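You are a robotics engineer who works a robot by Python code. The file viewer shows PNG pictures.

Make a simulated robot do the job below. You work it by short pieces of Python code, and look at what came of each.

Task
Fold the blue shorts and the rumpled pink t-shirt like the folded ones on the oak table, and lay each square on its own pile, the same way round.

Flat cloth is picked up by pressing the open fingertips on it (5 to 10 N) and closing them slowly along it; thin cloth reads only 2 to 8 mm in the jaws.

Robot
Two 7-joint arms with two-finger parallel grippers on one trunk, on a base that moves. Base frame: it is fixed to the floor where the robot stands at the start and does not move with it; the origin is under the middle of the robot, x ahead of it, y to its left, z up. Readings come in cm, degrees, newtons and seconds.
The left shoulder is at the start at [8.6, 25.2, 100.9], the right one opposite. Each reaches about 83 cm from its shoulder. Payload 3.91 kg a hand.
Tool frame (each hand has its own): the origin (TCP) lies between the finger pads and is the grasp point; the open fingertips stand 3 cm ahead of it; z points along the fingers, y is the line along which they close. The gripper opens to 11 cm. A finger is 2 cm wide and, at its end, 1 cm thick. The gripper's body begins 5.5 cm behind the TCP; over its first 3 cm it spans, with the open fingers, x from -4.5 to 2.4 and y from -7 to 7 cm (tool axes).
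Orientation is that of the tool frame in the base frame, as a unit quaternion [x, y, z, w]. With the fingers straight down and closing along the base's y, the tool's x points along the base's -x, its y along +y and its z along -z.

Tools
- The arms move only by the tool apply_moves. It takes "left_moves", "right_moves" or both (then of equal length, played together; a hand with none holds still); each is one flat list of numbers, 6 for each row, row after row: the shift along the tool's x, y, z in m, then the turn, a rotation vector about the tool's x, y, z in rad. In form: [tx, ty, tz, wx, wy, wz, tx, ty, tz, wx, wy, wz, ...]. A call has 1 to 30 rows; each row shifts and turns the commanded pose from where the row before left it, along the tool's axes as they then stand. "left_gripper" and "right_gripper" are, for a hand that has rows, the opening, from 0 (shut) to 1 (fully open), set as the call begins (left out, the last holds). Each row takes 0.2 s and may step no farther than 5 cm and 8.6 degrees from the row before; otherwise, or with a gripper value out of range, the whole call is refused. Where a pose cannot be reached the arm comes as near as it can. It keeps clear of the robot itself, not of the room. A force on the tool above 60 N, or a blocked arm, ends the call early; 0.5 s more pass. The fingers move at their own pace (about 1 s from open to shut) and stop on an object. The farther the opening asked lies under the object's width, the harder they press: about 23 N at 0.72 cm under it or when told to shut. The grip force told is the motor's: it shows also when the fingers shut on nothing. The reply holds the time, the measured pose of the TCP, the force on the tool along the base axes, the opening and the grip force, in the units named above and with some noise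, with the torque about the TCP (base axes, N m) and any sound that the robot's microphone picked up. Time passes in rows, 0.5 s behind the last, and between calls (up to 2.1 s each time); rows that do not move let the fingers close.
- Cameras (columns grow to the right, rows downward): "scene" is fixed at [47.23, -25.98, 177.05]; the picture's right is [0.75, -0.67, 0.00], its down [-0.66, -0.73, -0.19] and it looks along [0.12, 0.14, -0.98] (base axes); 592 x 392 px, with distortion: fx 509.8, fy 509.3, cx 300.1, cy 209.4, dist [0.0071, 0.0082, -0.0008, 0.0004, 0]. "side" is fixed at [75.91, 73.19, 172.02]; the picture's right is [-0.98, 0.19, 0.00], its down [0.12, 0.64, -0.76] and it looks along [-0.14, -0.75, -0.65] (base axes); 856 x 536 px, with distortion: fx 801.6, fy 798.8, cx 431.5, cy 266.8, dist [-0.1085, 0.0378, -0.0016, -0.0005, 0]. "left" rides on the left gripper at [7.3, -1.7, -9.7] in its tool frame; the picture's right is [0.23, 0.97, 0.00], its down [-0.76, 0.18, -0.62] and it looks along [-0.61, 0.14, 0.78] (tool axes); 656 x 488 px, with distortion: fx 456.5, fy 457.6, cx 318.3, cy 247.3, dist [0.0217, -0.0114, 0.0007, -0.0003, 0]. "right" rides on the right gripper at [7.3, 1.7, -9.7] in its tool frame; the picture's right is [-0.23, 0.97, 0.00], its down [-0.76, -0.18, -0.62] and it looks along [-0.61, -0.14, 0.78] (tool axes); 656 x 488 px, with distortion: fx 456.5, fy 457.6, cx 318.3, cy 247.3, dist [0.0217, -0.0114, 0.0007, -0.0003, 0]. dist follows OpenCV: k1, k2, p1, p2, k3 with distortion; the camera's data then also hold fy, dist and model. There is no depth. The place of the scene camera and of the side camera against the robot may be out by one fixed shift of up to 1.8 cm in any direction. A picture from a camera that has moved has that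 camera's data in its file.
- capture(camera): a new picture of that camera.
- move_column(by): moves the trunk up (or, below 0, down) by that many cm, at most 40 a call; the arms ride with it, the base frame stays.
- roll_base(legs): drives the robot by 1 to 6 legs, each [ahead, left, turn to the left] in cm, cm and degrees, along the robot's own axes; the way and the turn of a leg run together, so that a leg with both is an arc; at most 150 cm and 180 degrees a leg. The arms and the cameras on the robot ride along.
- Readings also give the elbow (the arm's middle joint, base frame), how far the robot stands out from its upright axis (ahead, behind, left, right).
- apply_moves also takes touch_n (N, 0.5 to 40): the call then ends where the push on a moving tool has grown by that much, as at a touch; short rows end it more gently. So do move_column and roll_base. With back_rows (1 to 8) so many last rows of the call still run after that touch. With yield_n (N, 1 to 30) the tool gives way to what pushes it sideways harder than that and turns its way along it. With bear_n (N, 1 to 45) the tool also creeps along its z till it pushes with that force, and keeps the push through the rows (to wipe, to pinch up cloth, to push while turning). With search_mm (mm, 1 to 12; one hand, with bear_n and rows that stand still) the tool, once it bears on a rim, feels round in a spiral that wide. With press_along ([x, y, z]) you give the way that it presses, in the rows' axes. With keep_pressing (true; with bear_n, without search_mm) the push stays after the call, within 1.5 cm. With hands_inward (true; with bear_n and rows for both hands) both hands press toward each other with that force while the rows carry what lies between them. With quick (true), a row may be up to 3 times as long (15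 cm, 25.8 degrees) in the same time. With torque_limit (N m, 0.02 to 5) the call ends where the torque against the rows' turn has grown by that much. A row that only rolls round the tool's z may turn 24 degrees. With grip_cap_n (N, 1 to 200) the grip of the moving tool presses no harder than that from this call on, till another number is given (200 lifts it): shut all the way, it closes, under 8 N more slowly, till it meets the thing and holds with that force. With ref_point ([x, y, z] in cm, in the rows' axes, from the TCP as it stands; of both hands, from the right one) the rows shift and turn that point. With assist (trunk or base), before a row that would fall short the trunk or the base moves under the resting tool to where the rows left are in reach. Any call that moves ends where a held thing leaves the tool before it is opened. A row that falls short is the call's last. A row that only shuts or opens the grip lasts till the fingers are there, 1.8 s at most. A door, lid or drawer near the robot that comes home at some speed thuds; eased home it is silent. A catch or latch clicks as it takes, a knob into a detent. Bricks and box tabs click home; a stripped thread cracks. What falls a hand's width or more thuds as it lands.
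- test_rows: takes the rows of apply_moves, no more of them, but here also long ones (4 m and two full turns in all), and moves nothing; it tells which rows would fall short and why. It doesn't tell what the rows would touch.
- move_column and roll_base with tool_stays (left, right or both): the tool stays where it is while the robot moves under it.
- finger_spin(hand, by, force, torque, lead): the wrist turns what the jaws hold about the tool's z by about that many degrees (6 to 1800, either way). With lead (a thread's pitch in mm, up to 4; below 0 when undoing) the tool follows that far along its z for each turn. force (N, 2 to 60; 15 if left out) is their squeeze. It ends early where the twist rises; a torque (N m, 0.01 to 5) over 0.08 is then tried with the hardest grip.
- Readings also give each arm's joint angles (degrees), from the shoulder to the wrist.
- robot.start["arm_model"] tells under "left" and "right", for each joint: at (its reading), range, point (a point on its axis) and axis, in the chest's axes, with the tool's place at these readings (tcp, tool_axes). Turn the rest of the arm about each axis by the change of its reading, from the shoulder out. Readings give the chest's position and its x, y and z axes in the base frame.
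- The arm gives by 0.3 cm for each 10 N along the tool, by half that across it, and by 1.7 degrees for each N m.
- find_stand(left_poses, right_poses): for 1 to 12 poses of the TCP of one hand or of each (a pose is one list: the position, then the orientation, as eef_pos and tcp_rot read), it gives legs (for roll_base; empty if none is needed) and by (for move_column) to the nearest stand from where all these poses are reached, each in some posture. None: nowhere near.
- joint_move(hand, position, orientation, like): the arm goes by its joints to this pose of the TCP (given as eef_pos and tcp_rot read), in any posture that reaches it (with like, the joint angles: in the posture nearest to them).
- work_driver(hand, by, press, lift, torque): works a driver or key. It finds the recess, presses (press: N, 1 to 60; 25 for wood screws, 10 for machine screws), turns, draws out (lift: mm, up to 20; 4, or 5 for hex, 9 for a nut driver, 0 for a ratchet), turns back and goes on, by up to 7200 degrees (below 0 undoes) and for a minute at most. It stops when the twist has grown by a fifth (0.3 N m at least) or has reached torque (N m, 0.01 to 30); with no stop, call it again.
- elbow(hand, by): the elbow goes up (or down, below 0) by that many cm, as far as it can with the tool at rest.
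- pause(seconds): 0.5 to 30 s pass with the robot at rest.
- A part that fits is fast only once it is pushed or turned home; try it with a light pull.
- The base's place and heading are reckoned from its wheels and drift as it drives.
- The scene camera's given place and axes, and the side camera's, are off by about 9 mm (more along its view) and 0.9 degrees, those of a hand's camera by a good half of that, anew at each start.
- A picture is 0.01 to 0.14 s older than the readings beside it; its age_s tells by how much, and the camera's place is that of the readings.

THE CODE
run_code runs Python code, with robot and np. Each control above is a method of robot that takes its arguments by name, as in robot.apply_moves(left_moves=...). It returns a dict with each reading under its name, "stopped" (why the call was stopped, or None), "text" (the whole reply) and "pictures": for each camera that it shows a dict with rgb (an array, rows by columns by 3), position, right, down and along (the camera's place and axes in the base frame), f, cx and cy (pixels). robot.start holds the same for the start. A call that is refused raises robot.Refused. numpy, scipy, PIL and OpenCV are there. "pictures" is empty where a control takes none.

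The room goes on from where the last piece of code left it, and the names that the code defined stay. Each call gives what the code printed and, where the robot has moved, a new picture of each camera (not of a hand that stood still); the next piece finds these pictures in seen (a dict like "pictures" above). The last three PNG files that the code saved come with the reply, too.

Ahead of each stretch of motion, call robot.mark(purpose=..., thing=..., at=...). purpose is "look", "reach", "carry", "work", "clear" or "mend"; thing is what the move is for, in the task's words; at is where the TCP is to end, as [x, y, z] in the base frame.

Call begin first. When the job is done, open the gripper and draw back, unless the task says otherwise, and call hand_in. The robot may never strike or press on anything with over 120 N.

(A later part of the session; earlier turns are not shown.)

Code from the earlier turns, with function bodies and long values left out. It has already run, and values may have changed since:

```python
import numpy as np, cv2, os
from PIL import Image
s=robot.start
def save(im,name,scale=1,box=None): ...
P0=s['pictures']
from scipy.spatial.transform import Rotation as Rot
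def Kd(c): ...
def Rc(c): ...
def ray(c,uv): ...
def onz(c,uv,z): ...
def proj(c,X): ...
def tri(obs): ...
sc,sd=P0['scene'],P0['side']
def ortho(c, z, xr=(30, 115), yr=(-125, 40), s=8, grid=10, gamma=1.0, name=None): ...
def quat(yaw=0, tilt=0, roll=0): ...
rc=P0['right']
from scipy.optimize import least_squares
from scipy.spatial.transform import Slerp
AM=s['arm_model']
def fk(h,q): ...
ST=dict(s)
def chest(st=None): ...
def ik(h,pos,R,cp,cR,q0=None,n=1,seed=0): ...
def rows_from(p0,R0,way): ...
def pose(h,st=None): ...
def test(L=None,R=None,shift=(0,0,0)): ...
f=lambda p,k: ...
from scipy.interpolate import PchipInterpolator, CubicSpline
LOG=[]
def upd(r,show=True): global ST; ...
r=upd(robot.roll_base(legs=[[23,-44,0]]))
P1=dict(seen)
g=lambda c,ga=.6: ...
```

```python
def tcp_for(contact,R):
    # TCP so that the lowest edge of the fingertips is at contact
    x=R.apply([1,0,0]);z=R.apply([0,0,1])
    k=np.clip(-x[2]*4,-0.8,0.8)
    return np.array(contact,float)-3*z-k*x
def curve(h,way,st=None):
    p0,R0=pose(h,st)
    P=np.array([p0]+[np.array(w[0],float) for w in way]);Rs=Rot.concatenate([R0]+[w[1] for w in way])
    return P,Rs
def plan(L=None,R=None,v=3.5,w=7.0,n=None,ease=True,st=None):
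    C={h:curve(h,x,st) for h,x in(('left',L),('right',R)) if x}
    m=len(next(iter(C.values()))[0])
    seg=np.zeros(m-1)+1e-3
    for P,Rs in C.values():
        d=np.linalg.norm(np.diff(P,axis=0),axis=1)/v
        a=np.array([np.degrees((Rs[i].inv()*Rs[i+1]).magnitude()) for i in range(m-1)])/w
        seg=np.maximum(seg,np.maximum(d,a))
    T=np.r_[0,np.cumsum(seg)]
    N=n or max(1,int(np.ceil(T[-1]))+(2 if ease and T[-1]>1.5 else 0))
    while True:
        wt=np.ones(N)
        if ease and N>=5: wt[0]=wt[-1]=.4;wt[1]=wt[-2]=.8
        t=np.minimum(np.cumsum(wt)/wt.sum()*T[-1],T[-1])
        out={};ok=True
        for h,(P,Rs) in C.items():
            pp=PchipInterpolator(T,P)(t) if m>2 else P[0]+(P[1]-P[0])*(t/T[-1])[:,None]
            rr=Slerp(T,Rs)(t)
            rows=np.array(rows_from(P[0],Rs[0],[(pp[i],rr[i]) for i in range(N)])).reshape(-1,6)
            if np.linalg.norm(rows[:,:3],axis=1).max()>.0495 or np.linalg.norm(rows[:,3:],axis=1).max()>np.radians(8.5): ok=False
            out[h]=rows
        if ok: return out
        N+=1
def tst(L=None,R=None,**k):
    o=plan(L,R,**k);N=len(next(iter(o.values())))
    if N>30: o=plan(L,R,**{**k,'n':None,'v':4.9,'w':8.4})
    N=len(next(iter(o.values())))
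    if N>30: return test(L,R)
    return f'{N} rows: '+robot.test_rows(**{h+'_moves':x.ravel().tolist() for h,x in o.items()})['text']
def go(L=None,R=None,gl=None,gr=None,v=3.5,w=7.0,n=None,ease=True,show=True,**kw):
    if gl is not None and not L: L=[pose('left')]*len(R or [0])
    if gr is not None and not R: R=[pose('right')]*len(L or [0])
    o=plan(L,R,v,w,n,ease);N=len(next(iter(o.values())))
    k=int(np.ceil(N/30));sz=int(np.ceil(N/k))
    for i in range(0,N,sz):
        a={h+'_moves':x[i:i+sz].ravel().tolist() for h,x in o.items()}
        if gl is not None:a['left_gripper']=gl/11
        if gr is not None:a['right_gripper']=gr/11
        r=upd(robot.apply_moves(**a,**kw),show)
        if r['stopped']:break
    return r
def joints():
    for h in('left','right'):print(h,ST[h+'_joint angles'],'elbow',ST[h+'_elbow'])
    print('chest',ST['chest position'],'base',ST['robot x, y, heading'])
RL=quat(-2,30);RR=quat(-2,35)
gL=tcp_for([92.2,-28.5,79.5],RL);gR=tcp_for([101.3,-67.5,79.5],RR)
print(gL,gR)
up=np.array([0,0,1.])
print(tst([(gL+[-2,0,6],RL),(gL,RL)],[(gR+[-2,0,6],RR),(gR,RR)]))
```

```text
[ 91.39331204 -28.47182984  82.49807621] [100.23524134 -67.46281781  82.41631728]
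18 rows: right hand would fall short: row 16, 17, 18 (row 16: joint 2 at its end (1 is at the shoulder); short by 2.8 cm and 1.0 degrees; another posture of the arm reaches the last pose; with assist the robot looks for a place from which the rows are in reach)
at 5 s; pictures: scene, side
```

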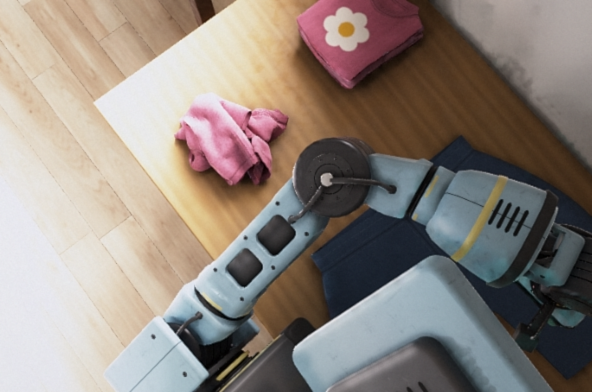

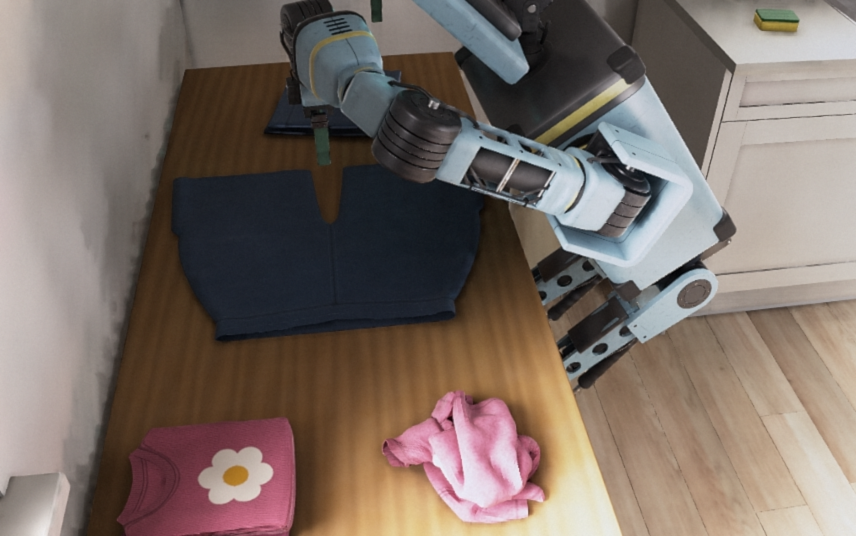

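```python
cp,cR=chest()
np.set_printoptions(suppress=True,precision=2,linewidth=160)
tp=np.array([90,-68,94.])
sol=ik('right',tp,RR,cp,cR,n=40)
for e,q in sorted(sol,key=lambda x:x[1][0]):
    if e<.1: print(q.round(0),(cR@fk('right',q)[2][3]+cp).round(0))
```

```text
[-66. 141. 121.  96.  55. -93.  49.] [ 60. -89.  97.]
[-52. 137. 100.  96.  65. -82.  55.] [ 59. -90. 103.]
[-31. 138.  71.  96.  77. -66.  61.] [ 58. -90. 111.]
[ -23.  141.   60.   96.  -98.   60. -118.] [ 57. -89. 114.]
[-13. 147.  44.  96.  91. -49.  63.] [ 56. -86. 119.]
[-13. 147.  44.  96.  91. -49.  63.] [ 56. -86. 119.]
[-13. 147.  44.  96.  91. -49.  63.] [ 56. -86. 119.]
[ -13.  147.   44.   96.  -89.   49. -117.] [ 56. -86. 119.]
[ 94. -23.  21.  96. 148. 109. 159.] [ 61. -58.  87.]
[  94.   17.  -21.   96.   24. -112.   25.] [ 62. -79.  87.]
[  94.   17.  -21.   96.   24. -112.   26.] [ 62. -79.  87.]
[  96.   22.  -27.   96.   30. -110.   31.] [ 62. -81.  88.]
[  96.   22.  -27.   96.   31. -110.   31.] [ 62. -81.  88.]
[  98.   25.  -31.   96. -146.  108. -146.] [ 61. -82.  89.]
[107.  35. -47.  96.  48. -99.  44.] [ 61. -87.  94.]
[ 113.   38.  -57.   96. -126.   94. -132.] [ 60. -88.  97.]
[116.  40. -62.  96.  57. -91.  50.] [ 60. -89.  98.]
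[120.  41. -68.  96.  60. -88.  52.] [ 60. -90. 100.]
[124.  42. -74.  96.  62. -85.  54.] [ 60. -90. 101.]
[ 140.   44.  -96.   96. -108.   74. -121.] [ 58. -90. 107.]
[ 145.   43. -102.   96. -106.   70. -120.] [ 58. -90. 109.]
[ 161.   37. -127.   96.   85.  -56.   63.] [ 57. -88. 116.]
at 5 s; pictures: none, as the robot has not moved
```

```python
q0=np.array(ST['right_joint angles'])
for tp in ([88,-68,96.],[92,-68,93.]):
  for qs in ([124,42,-74,96,62,-85,54],[140,44,-96,96,72,-74,59]):
    e,q1=ik('right',tp,RR,cp,cR,q0=qs)[0];print(e,q1)
    for t in np.linspace(0,1,7):
        p,R_,pts=fk('right',q0+(q1-q0)*t);print('  ',(cR@p+cp).round(0),(cR@R_)[:,2].round(2),'elbow',(cR@pts[3]+cp).round(0))
```

```text
1.821070191212328e-05 [126.    44.   -72.62 100.32  64.18 -88.29  55.48]
   [ 60. -81. 111.] [ 0.   -0.01 -1.  ] elbow [ 35. -96. 121.]
   [ 61. -89. 107.] [ 0.15  0.1  -0.98] elbow [  32. -101.  114.]
   [ 65. -93. 101.] [ 0.24  0.18 -0.95] elbow [  33. -103.  106.]
   [ 71. -92.  96.] [ 0.29  0.22 -0.93] elbow [  38. -103.  100.]
   [ 77. -86.  93.] [ 0.33  0.2  -0.92] elbow [  45. -101.   97.]
   [ 84. -77.  93.] [ 0.41  0.12 -0.9 ] elbow [ 53. -96.  98.]
   [ 88. -68.  96.] [ 0.57 -0.02 -0.82] elbow [ 59. -91. 102.]
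1.6549123821746693e-05 [142.43  45.28 -94.95 100.33  73.25 -76.53  60.09]
   [ 60. -81. 111.] [ 0.   -0.01 -1.  ] elbow [ 35. -96. 121.]
   [ 61. -89. 107.] [ 0.16  0.14 -0.98] elbow [  31. -101.  114.]
   [ 65. -92. 101.] [ 0.25  0.25 -0.93] elbow [  33. -103.  106.]
   [ 71. -90.  95.] [ 0.3   0.31 -0.9 ] elbow [  38. -103.  100.]
   [ 78. -83.  93.] [ 0.33  0.29 -0.9 ] elbow [  46. -101.   99.]
   [ 84. -75.  93.] [ 0.41  0.17 -0.9 ] elbow [ 53. -97. 102.]
   [ 88. -68.  96.] [ 0.57 -0.02 -0.82] elbow [ 58. -91. 108.]
2.0819467178754668e-05 [123.55  40.42 -74.39  91.52  61.38 -82.84  51.66]
   [ 60. -81. 111.] [ 0.   -0.01 -1.  ] elbow [ 35. -96. 121.]
   [ 62. -90. 107.] [ 0.16  0.12 -0.98] elbow [  32. -101.  114.]
   [ 66. -94. 101.] [ 0.26  0.21 -0.94] elbow [  34. -103.  106.]
   [ 73. -93.  94.] [ 0.31  0.25 -0.92] elbow [  39. -103.   99.]
   [ 80. -87.  90.] [ 0.34  0.23 -0.91] elbow [  46. -100.   96.]
   [ 87. -78.  90.] [ 0.41  0.13 -0.9 ] elbow [ 54. -95.  97.]
   [ 92. -68.  93.] [ 0.57 -0.02 -0.82] elbow [ 60. -89. 101.]
2.27225353004746e-05 [138.58  41.35 -96.27  91.52  71.39 -71.61  56.69]
   [ 60. -81. 111.] [ 0.   -0.01 -1.  ] elbow [ 35. -96. 121.]
   [ 62. -90. 107.] [ 0.17  0.16 -0.97] elbow [  32. -101.  114.]
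   [ 67. -93. 100.] [ 0.27  0.28 -0.92] elbow [  33. -103.  105.]
   [ 73. -91.  93.] [ 0.31  0.34 -0.89] elbow [  39. -103.  100.]
   [ 81. -84.  90.] [ 0.33  0.31 -0.89] elbow [  47. -100.   98.]
   [ 87. -75.  90.] [ 0.4   0.18 -0.9 ] elbow [ 54. -95. 100.]
   [ 92. -68.  93.] [ 0.57 -0.02 -0.82] elbow [ 59. -89. 107.]
at 5 s; pictures: none, as the robot has not moved
```

```python
robot.mark(purpose='reach',thing='blue shorts (far hem corner and far waist corner)',at=gR.round(1).tolist())
r=upd(robot.joint_move(hand='right',position=[88,-68,96.],orientation=RR.as_quat().tolist(),like=[142,45,-95,100,73,-77,60]))
joints()
t=tst([(gL+[-2,0,6],RL),(gL,RL)],[(gR+[-2,0,6],RR),(gR,RR)]);print(t)
if 'short' not in t:
    go([(gL+[-1.5,0,5],RL)],[(gR+[-1.5,0,5],RR)],gl=5,gr=5);joints()
```

```text
t 9.2 L [73.89, -46.12, 101.72] F[0.1, 0.5, 0.4] gap 11.0 g 0.0 | R [87.99, -68.02, 96.07] F[-0.6, -0.7, -1.7] gap 11.0 g 0.1 | stopped: None
left [152.1, 7.4, -90.9, 79.1, 115.4, -97.2, 73.5] elbow [62.11, -18.0, 115.51]
right [144.2, 45.2, -96.4, 100.4, 74.1, -76.0, 60.3] elbow [57.51, -91.3, 108.5]
chest [30.92, -44.89, 101.71] base [23.95, -44.79, 0.5]
12 rows: every row is in reach
t 11.7 L [89.85, -28.46, 87.43] F[0.0, -0.2, -0.2] gap 4.99 g 0.0 | R [98.76, -67.43, 87.27] F[-0.8, -0.5, -1.9] gap 4.96 g 0.0 | stopped: None
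    ["left joints allow a turn about the tool's z of: [230.0, -110.0]", "right joints allow a turn about the tool's z of: [130.0, -220.0]"]
left [139.1, 31.8, -104.7, 91.5, 75.1, -66.5, 61.9] elbow [61.09, -4.21, 107.3]
right [132.0, 32.0, -98.4, 72.5, 71.0, -62.5, 49.7] elbow [62.58, -84.8, 104.0]
chest [30.86, -44.88, 102.04] base [23.95, -44.79, 0.5]
at 12 s; pictures: scene, right, left, side
```

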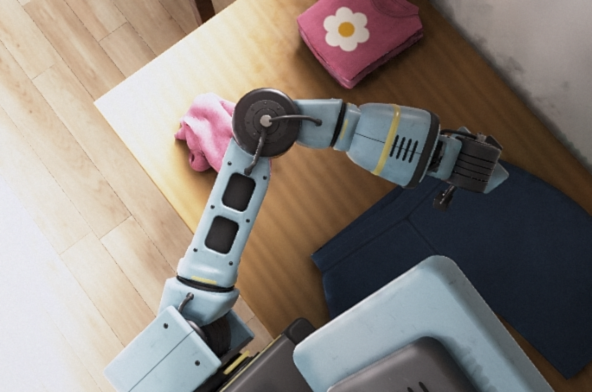

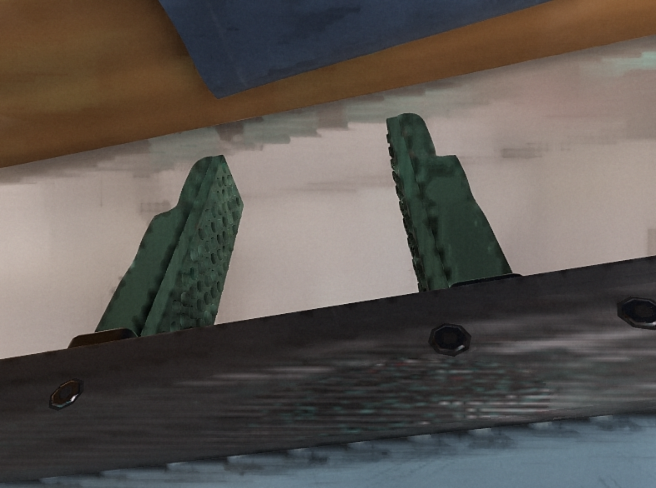

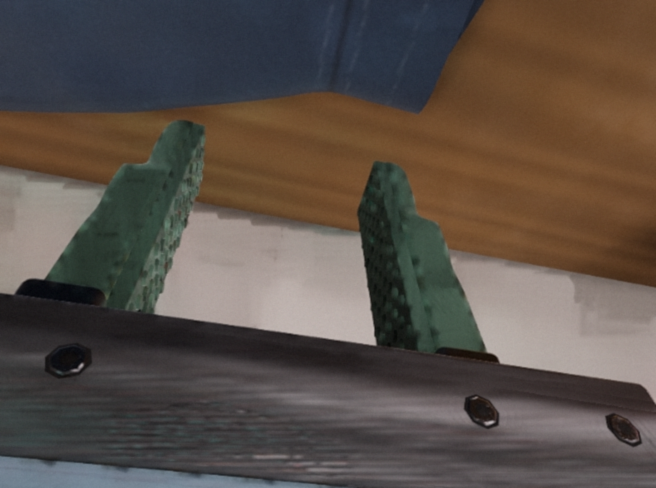

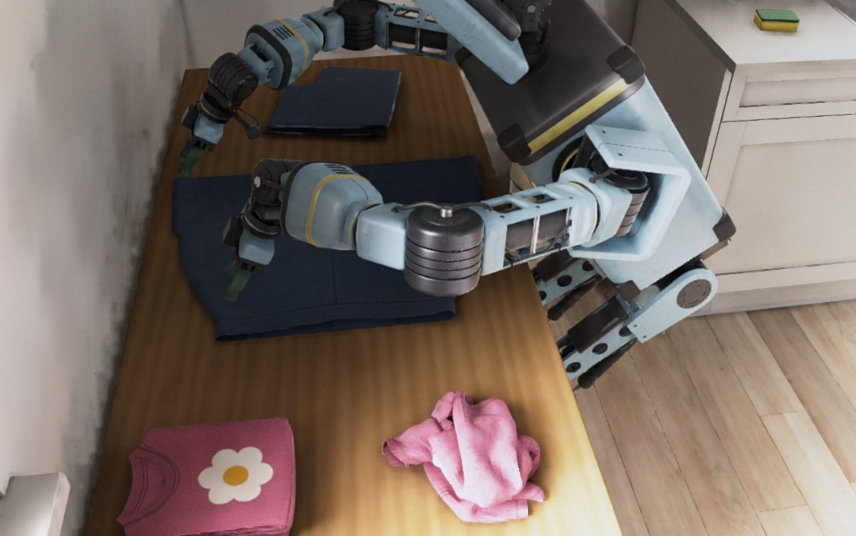

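```python
P2=dict(seen)
def tips(h,st=None):
    st=st or ST
    p,R=pose(h,st);gp=st[h+'_finger_gap']/2
    return p+R.apply([[1,gp,3],[-1,gp,3],[1,-gp,3],[-1,-gp,3]])
for h in('left','right'): print(h,proj(P2[h],tips(h)))
for z in (78.5,79,79.5,80):
    print(z,'R corner',onz(P2['right'],[219,97],z),'edge',onz(P2['right'],[545,0],z),'table back',onz(P2['right'],[300,105],z),'| L corner',onz(P2['left'],[421,112],z),'band',onz(P2['left'],[328,92],z))
print(tri([(P2['left'],(328,92)),(P1['left'],(447,291))]))
print('side',proj(P2['side'],tips('left')),proj(P2['side'],tips('right')))
save(g(P2['side'],.7),'a.png',6,(150,120,300,330))
```

```text
left [[403.06 170.02]
 [383.12 221.03]
 [244.31 136.38]
 [236.48 192.6 ]]
right [[392.12 135.48]
 [400.19 191.45]
 [235.37 169.17]
 [255.3  219.92]]
78.5 R corner [103.37 -71.8   78.5 ] edge [102.84 -58.45  78.5 ] table back [105.37 -68.66  78.5 ] | L corner [ 94.64 -24.03  78.5 ] band [ 94.57 -28.29  78.5 ]
79 R corner [102.73 -71.55  79.  ] edge [102.23 -58.72  79.  ] table back [104.65 -68.53  79.  ] | L corner [ 94.05 -24.24  79.  ] band [ 93.99 -28.34  79.  ]
79.5 R corner [102.09 -71.29  79.5 ] edge [101.61 -58.99  79.5 ] table back [103.94 -68.4   79.5 ] | L corner [ 93.47 -24.45  79.5 ] band [ 93.41 -28.4   79.5 ]
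80 R corner [101.46 -71.04  80.  ] edge [101.   -59.26  80.  ] table back [103.22 -68.27  80.  ] | L corner [ 92.89 -24.66  80.  ] band [ 92.83 -28.45  80.  ]
(array([ 93.58, -28.35,  79.49]), [0.10495225258467707, 0.10495225258469595])
side [[228.54 301.21]
 [216.73 297.7 ]
 [229.76 281.16]
 [218.29 277.63]] [[183.22 176.05]
 [173.74 171.96]
 [185.3  162.62]
 [176.05 158.57]]
at 12 s; pictures: a.png
```

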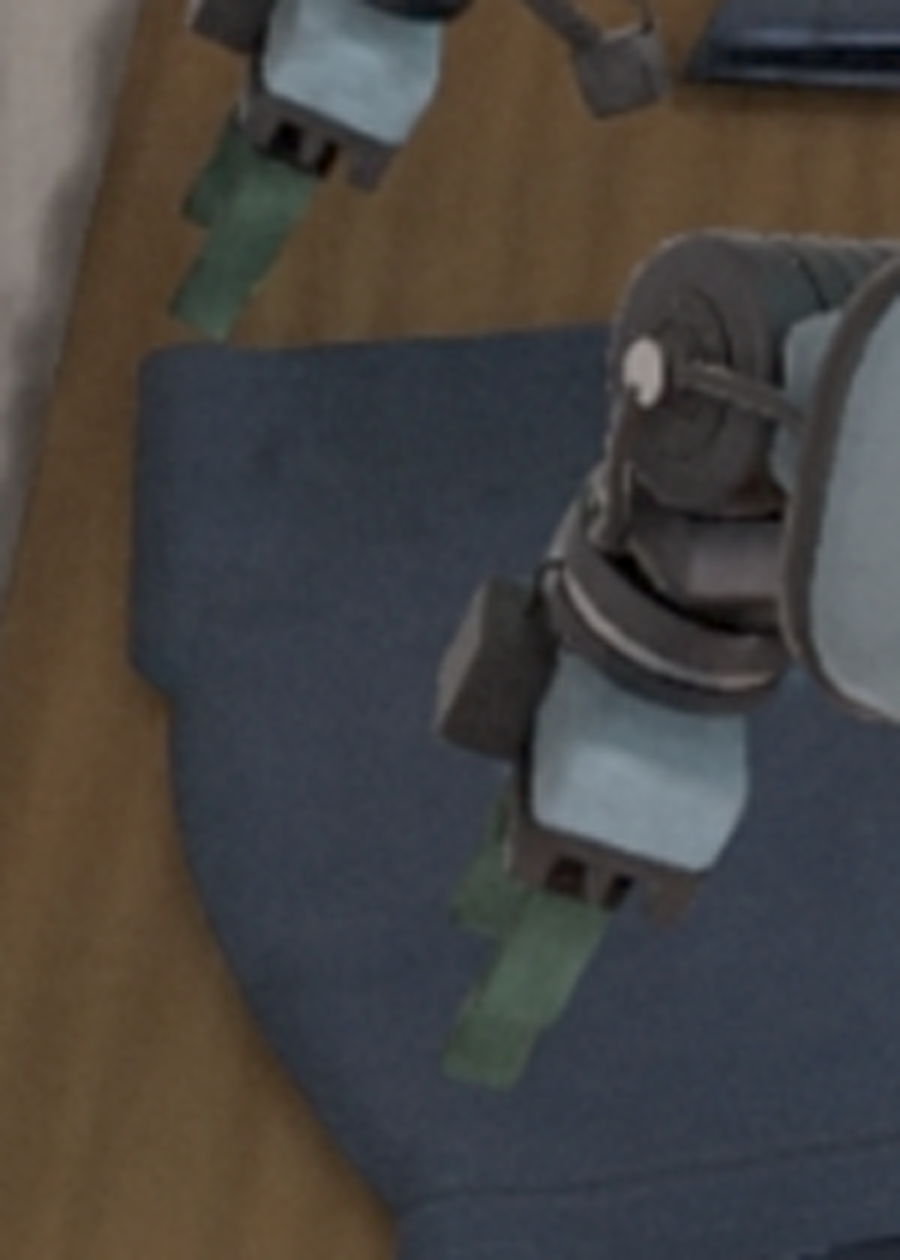

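```python
obs={'left':[(11,[(466,180),(441.6,227),(97,103),(101.6,164)]),(5,[(375,162),(358,213),(204,126),None])],
     'right':[(11,[(493,96),(493,157),(135,174),(162,221)]),(5,[(387,119),None,(223,156),(243,206)])]}
CAL={}
for h in obs:
    p,R=pose(h,s);c0=P0[h]
    ct=dict(c0);ct['position']=R.inv().apply(c0['position']-p)
    for k in('right','down','along'):ct[k]=R.inv().apply(c0[k])
    def mk(x):
        c=dict(ct);c['position']=ct['position']+x[:3];r=Rot.from_rotvec(x[3:6])
        for k in('right','down','along'):c[k]=r.apply(ct[k])
        return c
    def f(x):
        c=mk(x);e=[]
        for gp,o in obs[h]:
            gg=gp/2+x[6];w=1+x[7]
            u=proj(c,[[w,gg,3],[-w,gg,3],[w,-gg,3],[-w,-gg,3]])
            for a,b in zip(u,o):
                if b is not None:e+=list((a-np.array(b))/2)
        return np.r_[e,x[:3]/.5,x[3:6]/np.radians(.4),x[6]/.2,x[7]/.1]
    r=least_squares(f,np.zeros(8));print(h,r.x[:3],np.degrees(r.x[3:6]),r.x[6:],r.fun[:-8]*2);CAL[h]=r.x[:6]
def fix(h,c,st=None):
    # corrected hand camera; tool axes recovered from the camera's own told axes
    p,R=pose(h,s);c0=P0[h]
    A0=np.array([R.inv().apply(c0[k]) for k in('right','down','along')]).T
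    Rt=Rot.from_matrix(Rc(c).T@np.linalg.inv(A0))
    o=dict(c);o['position']=np.array(c['position'])+Rt.apply(CAL[h][:3]);r=Rot.from_rotvec(Rt.apply(CAL[h][3:]))
    for k in('right','down','along'):o[k]=r.apply(c[k])
    return o
l2,r2=fix('left',P2['left']),fix('right',P2['right']);l1,r1=fix('left',P1['left']),fix('right',P1['right'])
print(tri([(l2,(328,92)),(l1,(447,291))]))
for z in (78.5,79,79.5,80):
    print(z,'R corner',onz(r2,[219,97],z),'edge',onz(r2,[545,0],z),'table back',onz(r2,[300,105],z),'| L corner',onz(l2,[421,112],z),'band',onz(l2,[328,92],z))
```

```text
left [-0.1   1.02  0.01] [-0.25 -0.03  0.09] [ 0.12 -0.03] [-0.54  0.21  0.12  1.44  0.01  0.18 -0.03 -0.48  0.38 -0.45  0.01 -0.49  0.52 -0.17]
right [-0.51  0.17 -0.1 ] [ 0.15 -0.09 -0.13] [ 0.08 -0.03] [-0.38  0.12 -0.74 -0.77 -0.12  0.24 -0.57  1.39  0.97  0.2   0.27 -0.85  0.69  0.02]
(array([ 93.66, -27.27,  79.61]), [0.1167788155583832, 0.11677881555838067])
78.5 R corner [104.29 -71.9   78.5 ] edge [103.69 -58.12  78.5 ] table back [106.35 -68.65  78.5 ] | L corner [ 94.87 -22.91  78.5 ] band [ 94.78 -27.2   78.5 ]
79 R corner [103.65 -71.64  79.  ] edge [103.07 -58.39  79.  ] table back [105.63 -68.52  79.  ] | L corner [ 94.28 -23.12  79.  ] band [ 94.2  -27.25  79.  ]
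79.5 R corner [103.01 -71.39  79.5 ] edge [102.46 -58.66  79.5 ] table back [104.91 -68.38  79.5 ] | L corner [ 93.7  -23.33  79.5 ] band [ 93.62 -27.31  79.5 ]
80 R corner [102.37 -71.13  80.  ] edge [101.84 -58.94  80.  ] table back [104.19 -68.25  80.  ] | L corner [ 93.11 -23.54  80.  ] band [ 93.04 -27.36  80.  ]
at 12 s; pictures: none, as the robot has not moved
```

```python
gL=tcp_for([92.2,-27.3,79.5],RL);gR=tcp_for([101.3,-67.2,79.5],RR)
robot.mark(purpose='reach',thing='blue shorts (far hem corner and far waist corner)',at=gR.round(1).tolist())
go([(gL+[0,0,.8],RL)],[(gR+[0,0,.8],RR)],v=2)
def press(hands,N=7,rows=6,gl=None,gr=None,**kw):
    a={h+'_moves':[0.]*6*rows for h in hands}
    d=np.mean([pose(h)[1].inv().apply([0,0,-1]) for h in hands],axis=0);d/=np.linalg.norm(d)
    if gl is not None:a['left_gripper']=gl/11
    if gr is not None:a['right_gripper']=gr/11
    return upd(robot.apply_moves(**a,bear_n=N,press_along=d.round(4).tolist(),**kw))
r=press(['left','right'],7,5);print(r['text'])
```

```text
t 13.1 L [91.44, -27.28, 83.26] F[-0.3, 0.0, 0.1] gap 4.99 g 0.0 | R [100.2, -67.25, 83.24] F[-0.7, -0.8, -1.6] gap 4.96 g 0.1 | stopped: None
    ["left joints allow a turn about the tool's z of: [230.0, -120.0]", "right joints allow a turn about the tool's z of: [130.0, -220.0]"]
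t 14.5 L [91.39, -27.32, 81.83] F[-0.4, -0.1, -0.3] gap 4.99 g 0.1 | R [100.28, -67.21, 81.47] F[-0.9, -0.9, -0.2] gap 4.96 g 0.0 | stopped: None
    ["left joints allow a turn about the tool's z of: [230.0, -120.0]", "right joints allow a turn about the tool's z of: [130.0, -220.0]"]
clock: 14.5
left_eef_pos: [91.39, -27.32, 81.83]
left_tcp_rot: [0.018, 0.966, -0.005, 0.259]
left_wrist_force: [-0.4, -0.1, -0.3]
left_mean force: [-0.26, 0.06, -0.12]
left_moment: [0.0, -0.08, 0.02]
left_finger_gap: 4.99
left_grip_force: 0.1
left_joint angles: [133.9, 31.3, -107.4, 87.8, 71.3, -60.7, 61.5]
left_elbow: [61.7, -4.5, 104.5]
right_eef_pos: [100.28, -67.21, 81.47]
right_tcp_rot: [0.018, 0.954, -0.006, 0.301]
right_wrist_force: [-0.9, -0.9, -0.2]
right_mean force: [-0.57, -0.76, -1.63]
right_moment: [0.08, -0.24, 0.06]
right_finger_gap: 4.96
right_grip_force: 0.0
right_joint angles: [126.0, 29.0, -98.7, 66.6, 67.9, -57.2, 49.3]
right_elbow: [63.5, -83.21, 100.81]
left joints allow a turn about the tool's z of: [230.0, -120.0]
right joints allow a turn about the tool's z of: [130.0, -220.0]
trunk travel left (down, up): [-26.8, 24.6]
robot x, y, heading: [23.95, -44.79, 0.5]
stands out: [79.0, 32.0, 48.0, 46.0]
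chest position: [30.87, -44.87, 102.04]
chest axes: [[0.8166, 0.01, -0.5772], [-0.0123, 0.9999, 0.0], [0.5771, 0.0071, 0.8166]]
at 14 s; pictures: scene, right, left, side
```

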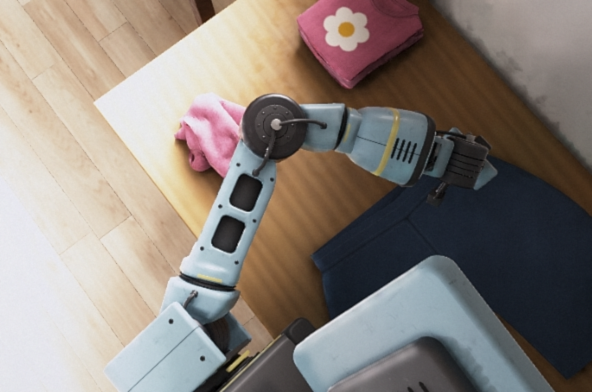

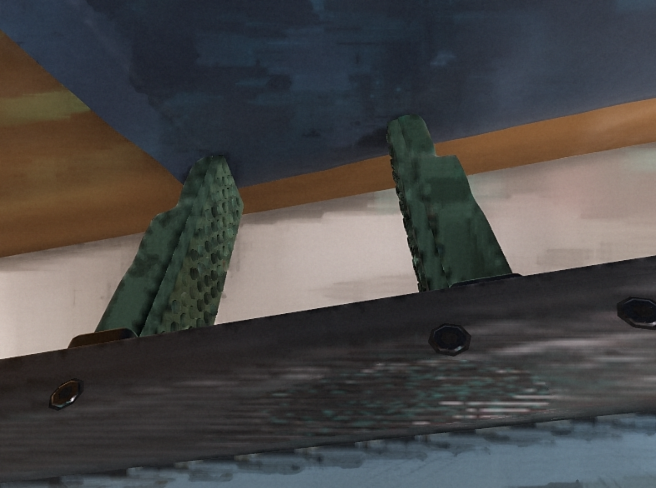

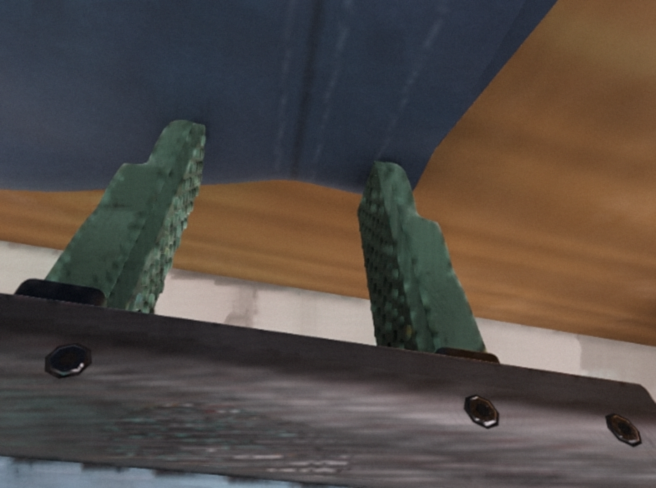

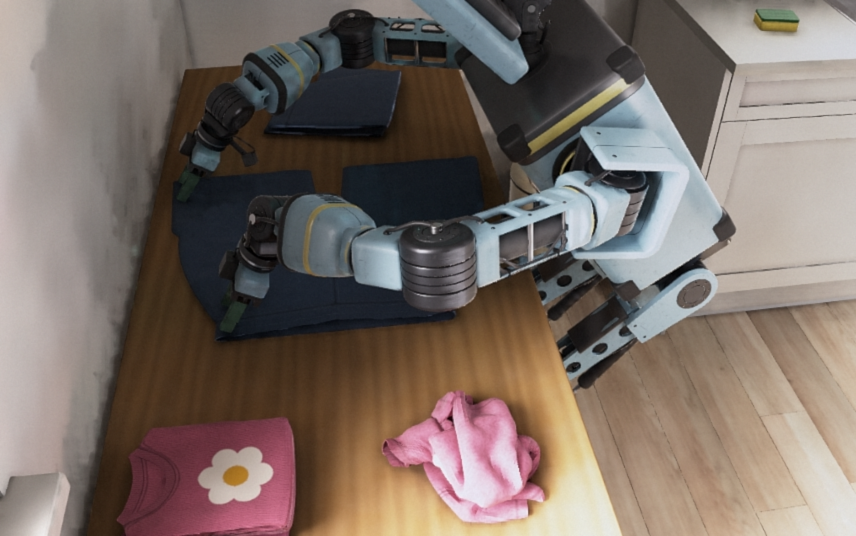

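```python
robot.mark(purpose='work',thing='blue shorts (pinch up the far corners)',at=ST['right_eef_pos'])
r=press(['left','right'],7,7)
if min(ST['left_wrist_force'][2],ST['right_wrist_force'][2])>3.5:
    r=press(['left','right'],7,8,gl=0,gr=0,grip_cap_n=25)
```

```text
t 16.0 L [91.28, -27.34, 81.17] F[0.0, 0.5, 7.3] gap 4.99 g 0.1 | R [100.26, -67.24, 81.41] F[0.3, -1.1, 6.2] gap 4.96 g 0.2 | stopped: None
    ["left joints allow a turn about the tool's z of: [240.0, -120.0]", "right joints allow a turn about the tool's z of: [130.0, -220.0]"]
t 22.6 L [91.24, -27.47, 81.22] F[0.1, -3.2, 6.5] gap 0.71 g 9.9 | R [100.19, -66.82, 81.42] F[-3.1, 4.1, 7.1] gap 0.93 g 22.8 | stopped: None
    ["left joints allow a turn about the tool's z of: [240.0, -120.0]", "right joints allow a turn about the tool's z of: [130.0, -220.0]"]
at 23 s; pictures: scene, right, left, side
```

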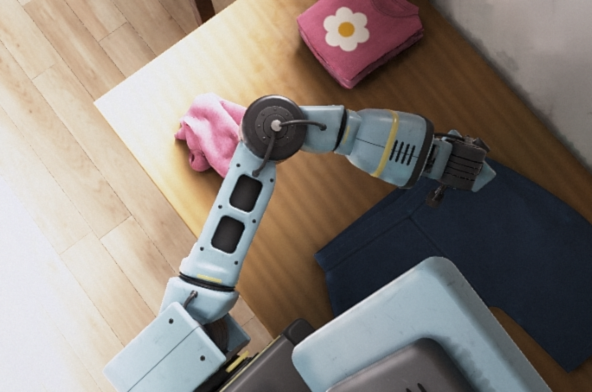

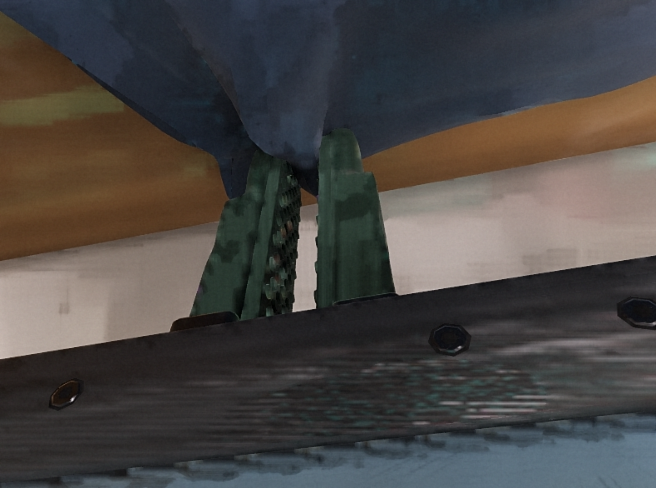

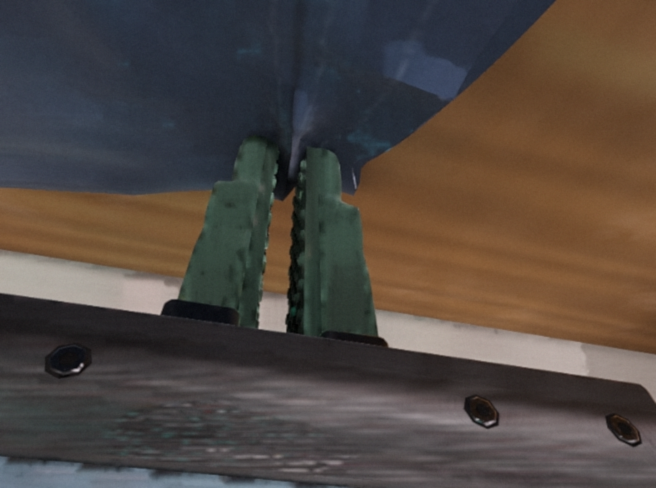

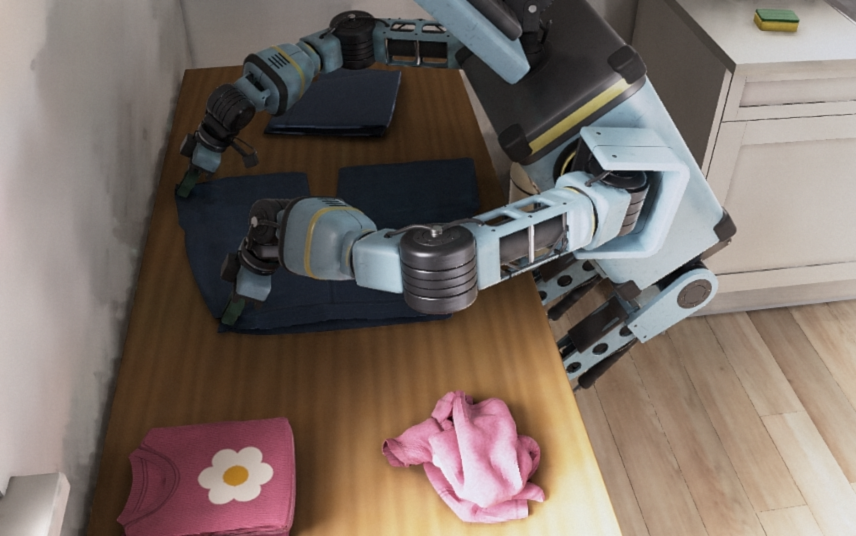

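```python
P3=dict(seen)
a=ortho(P3['side'],79.3,xr=(30,110),yr=(-85,-10),s=12,gamma=.6,grid=5)
b=ortho(P3['scene'],79.3,xr=(30,110),yr=(-85,-10),s=12,gamma=.6,grid=5)
Image.fromarray(np.hstack([a,b])).save('a.png')
print(ST['left_tcp_rot'],ST['right_tcp_rot'])
```

```text
[0.02, 0.965, -0.007, 0.26] [0.017, 0.953, -0.002, 0.302]
at 23 s; pictures: a.png
```

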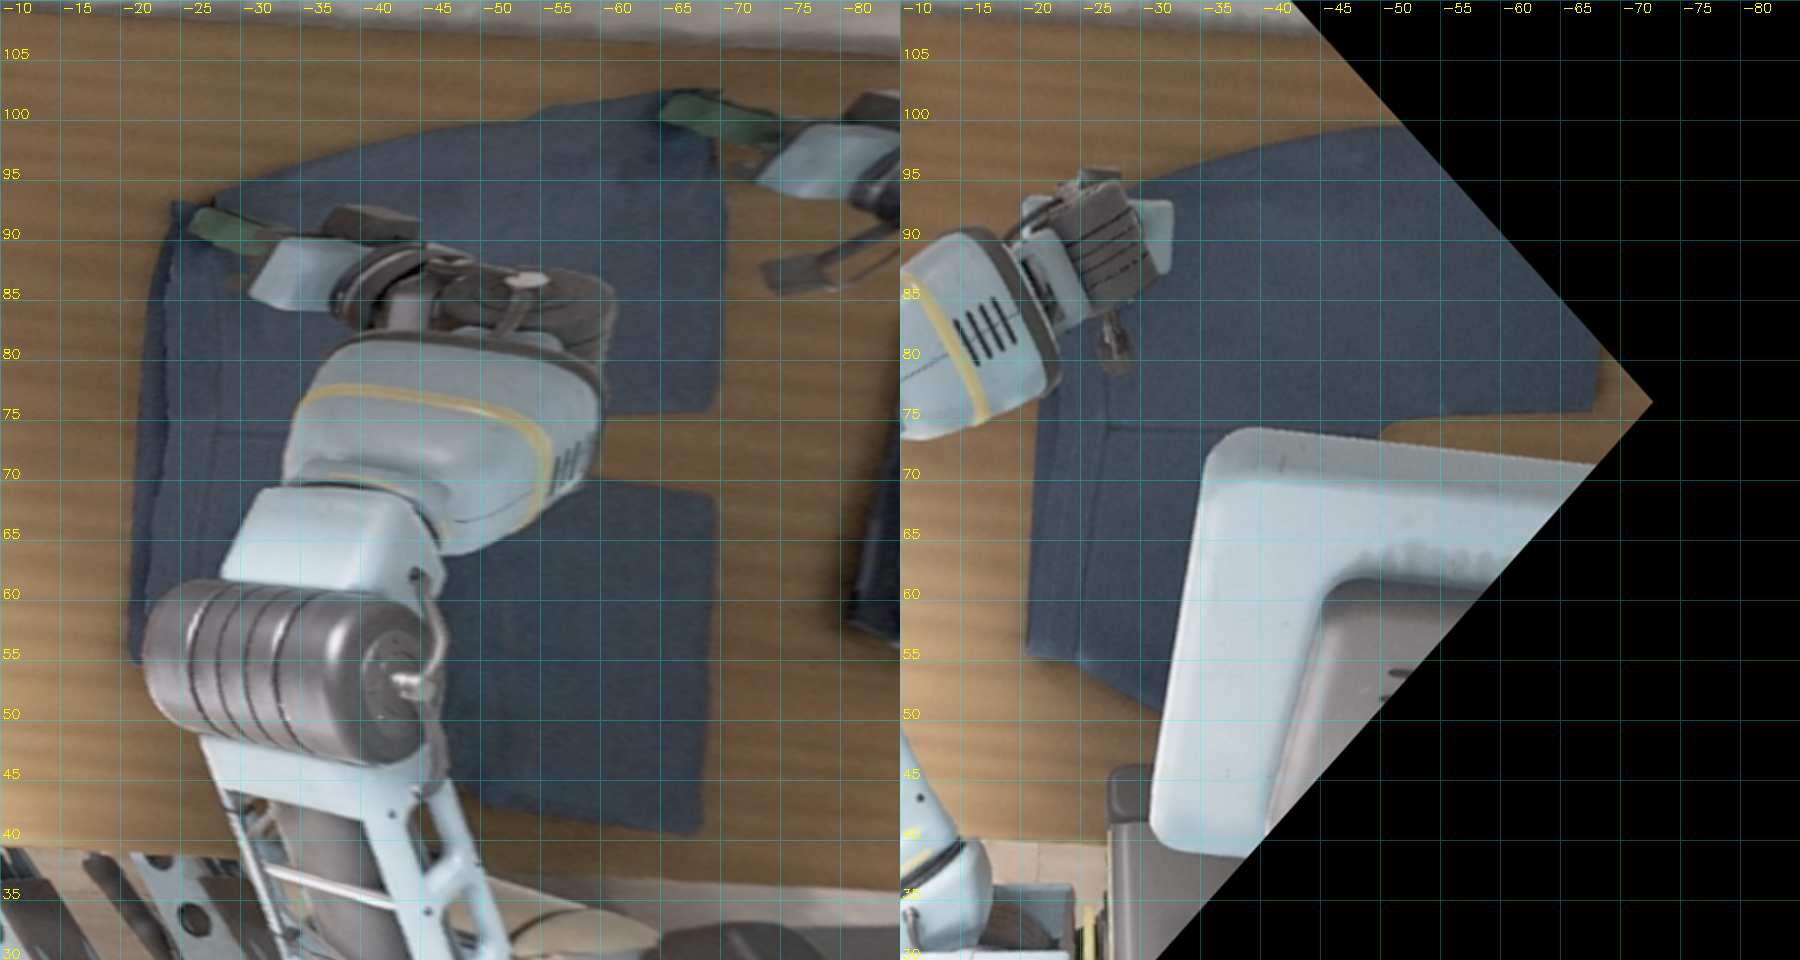

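```python
print('counter foot',onz(sd,[[712,313],[856,298]],0),'top',onz(sd,[[735,65]],88))
ZT=78.2
robot.mark(purpose='work',thing='blue shorts (fold the far half onto the near half)',at=[60,-25,85])
A=lambda x,y,dz,R:(tcp_for([x,y,ZT+dz],R),R)
R35,R40=quat(-2,35),quat(-2,40)
r=go([A(91.7,-27.8,1.5,RL),A(90,-27.9,5,RL),A(87.3,-27.8,10,R35)],[A(100.6,-66.2,1.8,RR),A(97,-65.7,10,R35),A(88,-65.3,21.5,R40)],gl=0,gr=0,v=2.2)
```

```text
counter foot [[-44.35 -87.43   0.  ]
 [-94.98 -84.6    0.  ]] top [[-27.31 -83.77  88.  ]]
t 25.8 L [86.38, -27.7, 90.65] F[-0.1, -1.9, -0.2] gap 0.43 g 22.4 | R [86.89, -65.4, 102.03] F[-0.5, 1.9, -2.9] gap 0.34 g 10.3 | stopped: None
    ["left joints allow a turn about the tool's z of: [240.0, -110.0]", "right joints allow a turn about the tool's z of: [110.0, -230.0]"]
at 26 s; pictures: scene, right, left, side
```

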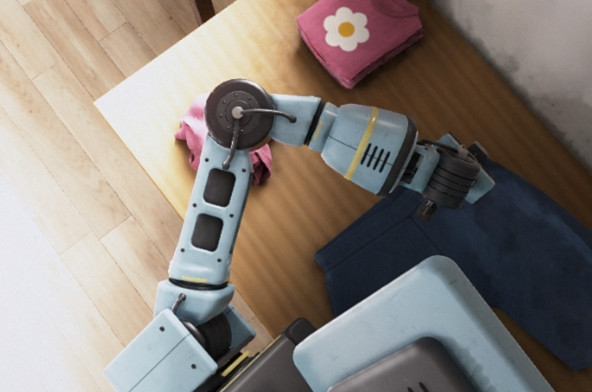

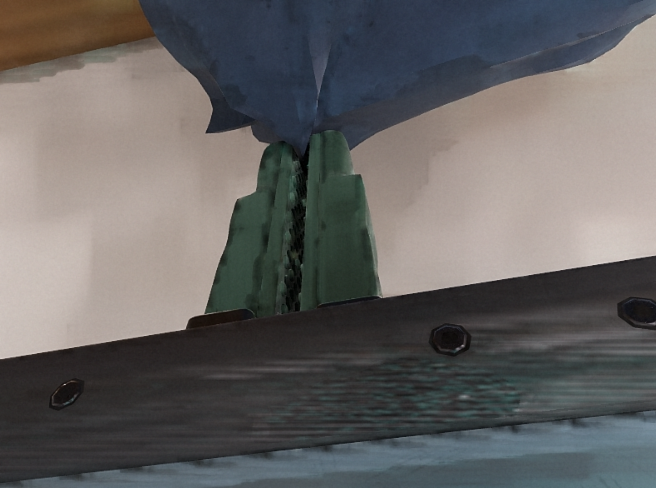

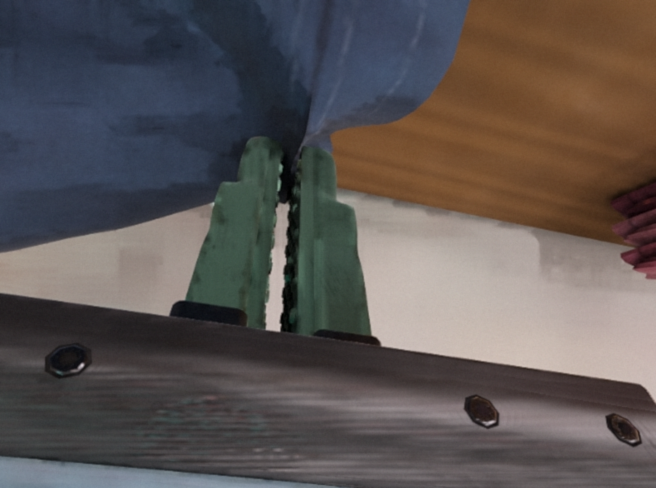

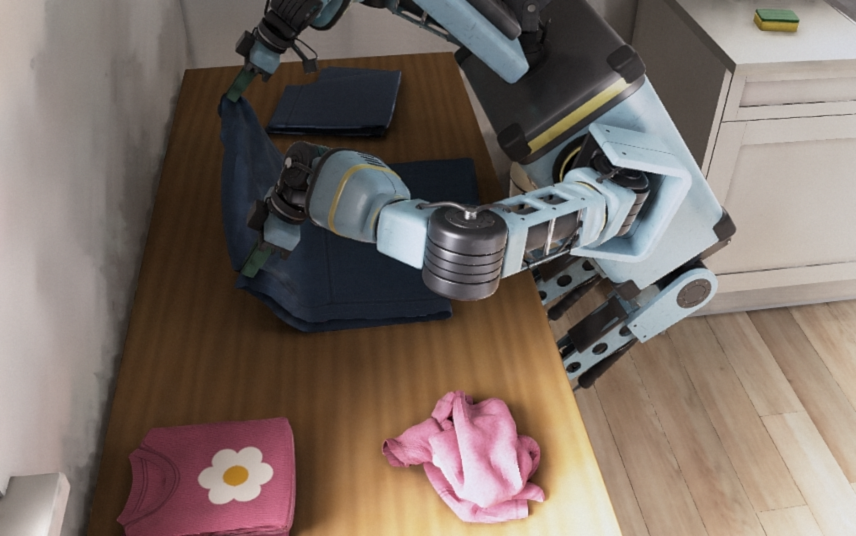

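```python
r=go([A(86.5,-28.2,11,R35)],[A(85.5,-64.9,20,R40)],gl=0,gr=0,v=2)
r=upd(robot.roll_base(legs=[[-24,1.3,0]]));joints()
```

```text
t 27.3 L [85.39, -28.19, 92.04] F[-0.4, -0.3, -1.1] gap 0.43 g 22.8 | R [84.25, -64.89, 101.05] F[-0.7, -0.6, -2.5] gap 0.34 g 10.1 | stopped: None
    ["left joints allow a turn about the tool's z of: [240.0, -110.0]", "right joints allow a turn about the tool's z of: [110.0, -240.0]"]
t 29.5 L [60.84, -27.31, 92.09] F[-0.4, -0.4, -0.7] gap 0.43 g 22.9 | R [59.4, -64.04, 101.06] F[-0.7, -0.5, -2.4] gap 0.34 g 10.3 | stopped: None
left [144.1, 37.7, -102.6, 105.5, 71.0, -71.0, 70.0] elbow [34.41, -0.31, 109.3]
right [147.3, 44.5, -91.9, 108.7, 72.2, -82.2, 68.2] elbow [32.1, -89.91, 110.5]
chest [6.19, -43.66, 102.03] base [-0.8, -43.92, 0.3]
at 30 s; pictures: scene, right, left, side
```

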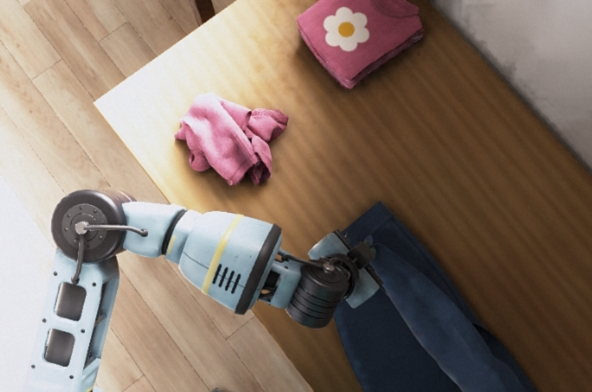

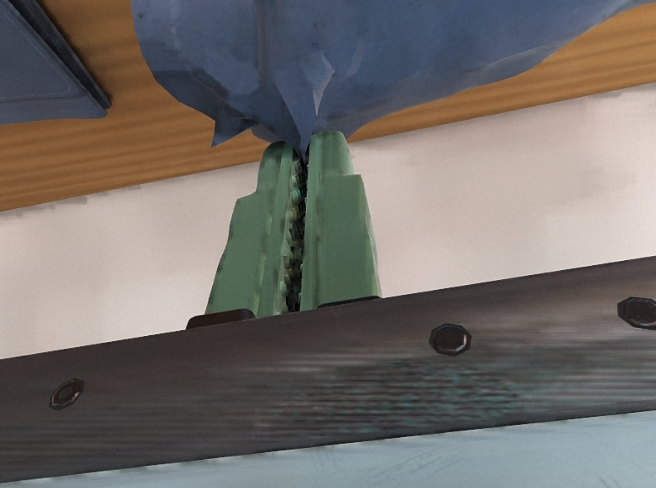

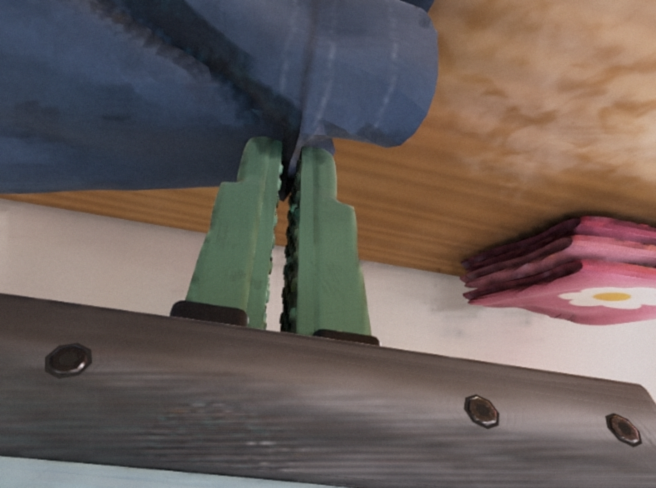

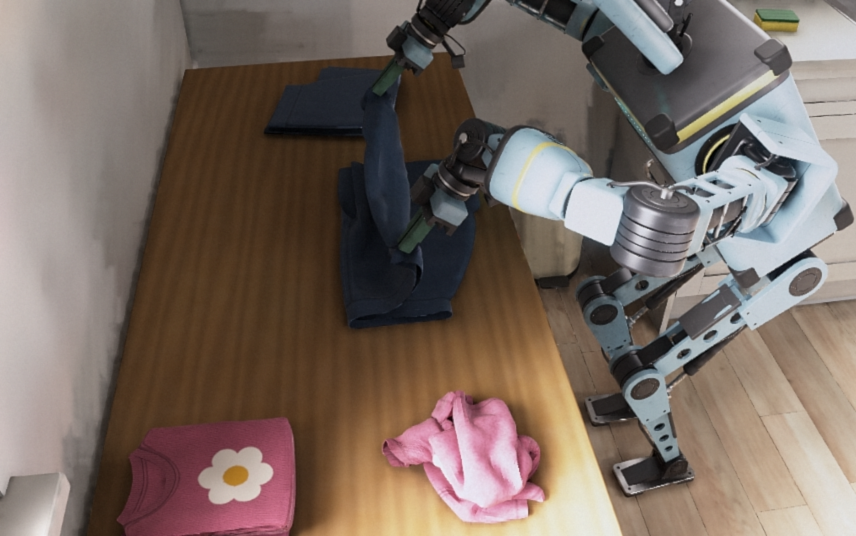

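```python
P4=dict(seen)
a=ortho(P4['side'],79.3,xr=(30,90),yr=(-85,-10),s=12,gamma=.55,grid=5)
b=ortho(P4['scene'],79.3,xr=(30,90),yr=(-85,-10),s=12,gamma=.55,grid=5)
Image.fromarray(np.hstack([a,b])).save('a.png')
save(g(P4['side'],.5),'b.png',4.5,(300,60,620,340))
save(g(P4['scene'],.5),'c.png',5,(290,180,560,392))
print(proj(P4['side'],tips('left')),proj(P4['side'],tips('right')))
print(onz(sd,[[537,287],[570,286],[580,265]],0))
```

```text
[[402.27 253.42]
 [392.1  248.86]
 [401.96 251.78]
 [391.81 247.22]] [[376.88  96.87]
 [368.59  91.41]
 [376.72  96.03]
 [368.44  90.57]]
[[   6.59 -109.8     0.  ]
 [  -4.09 -108.25    0.  ]
 [ -10.73 -117.75   -0.  ]]
at 30 s; pictures: a.png, b.png, c.png
```

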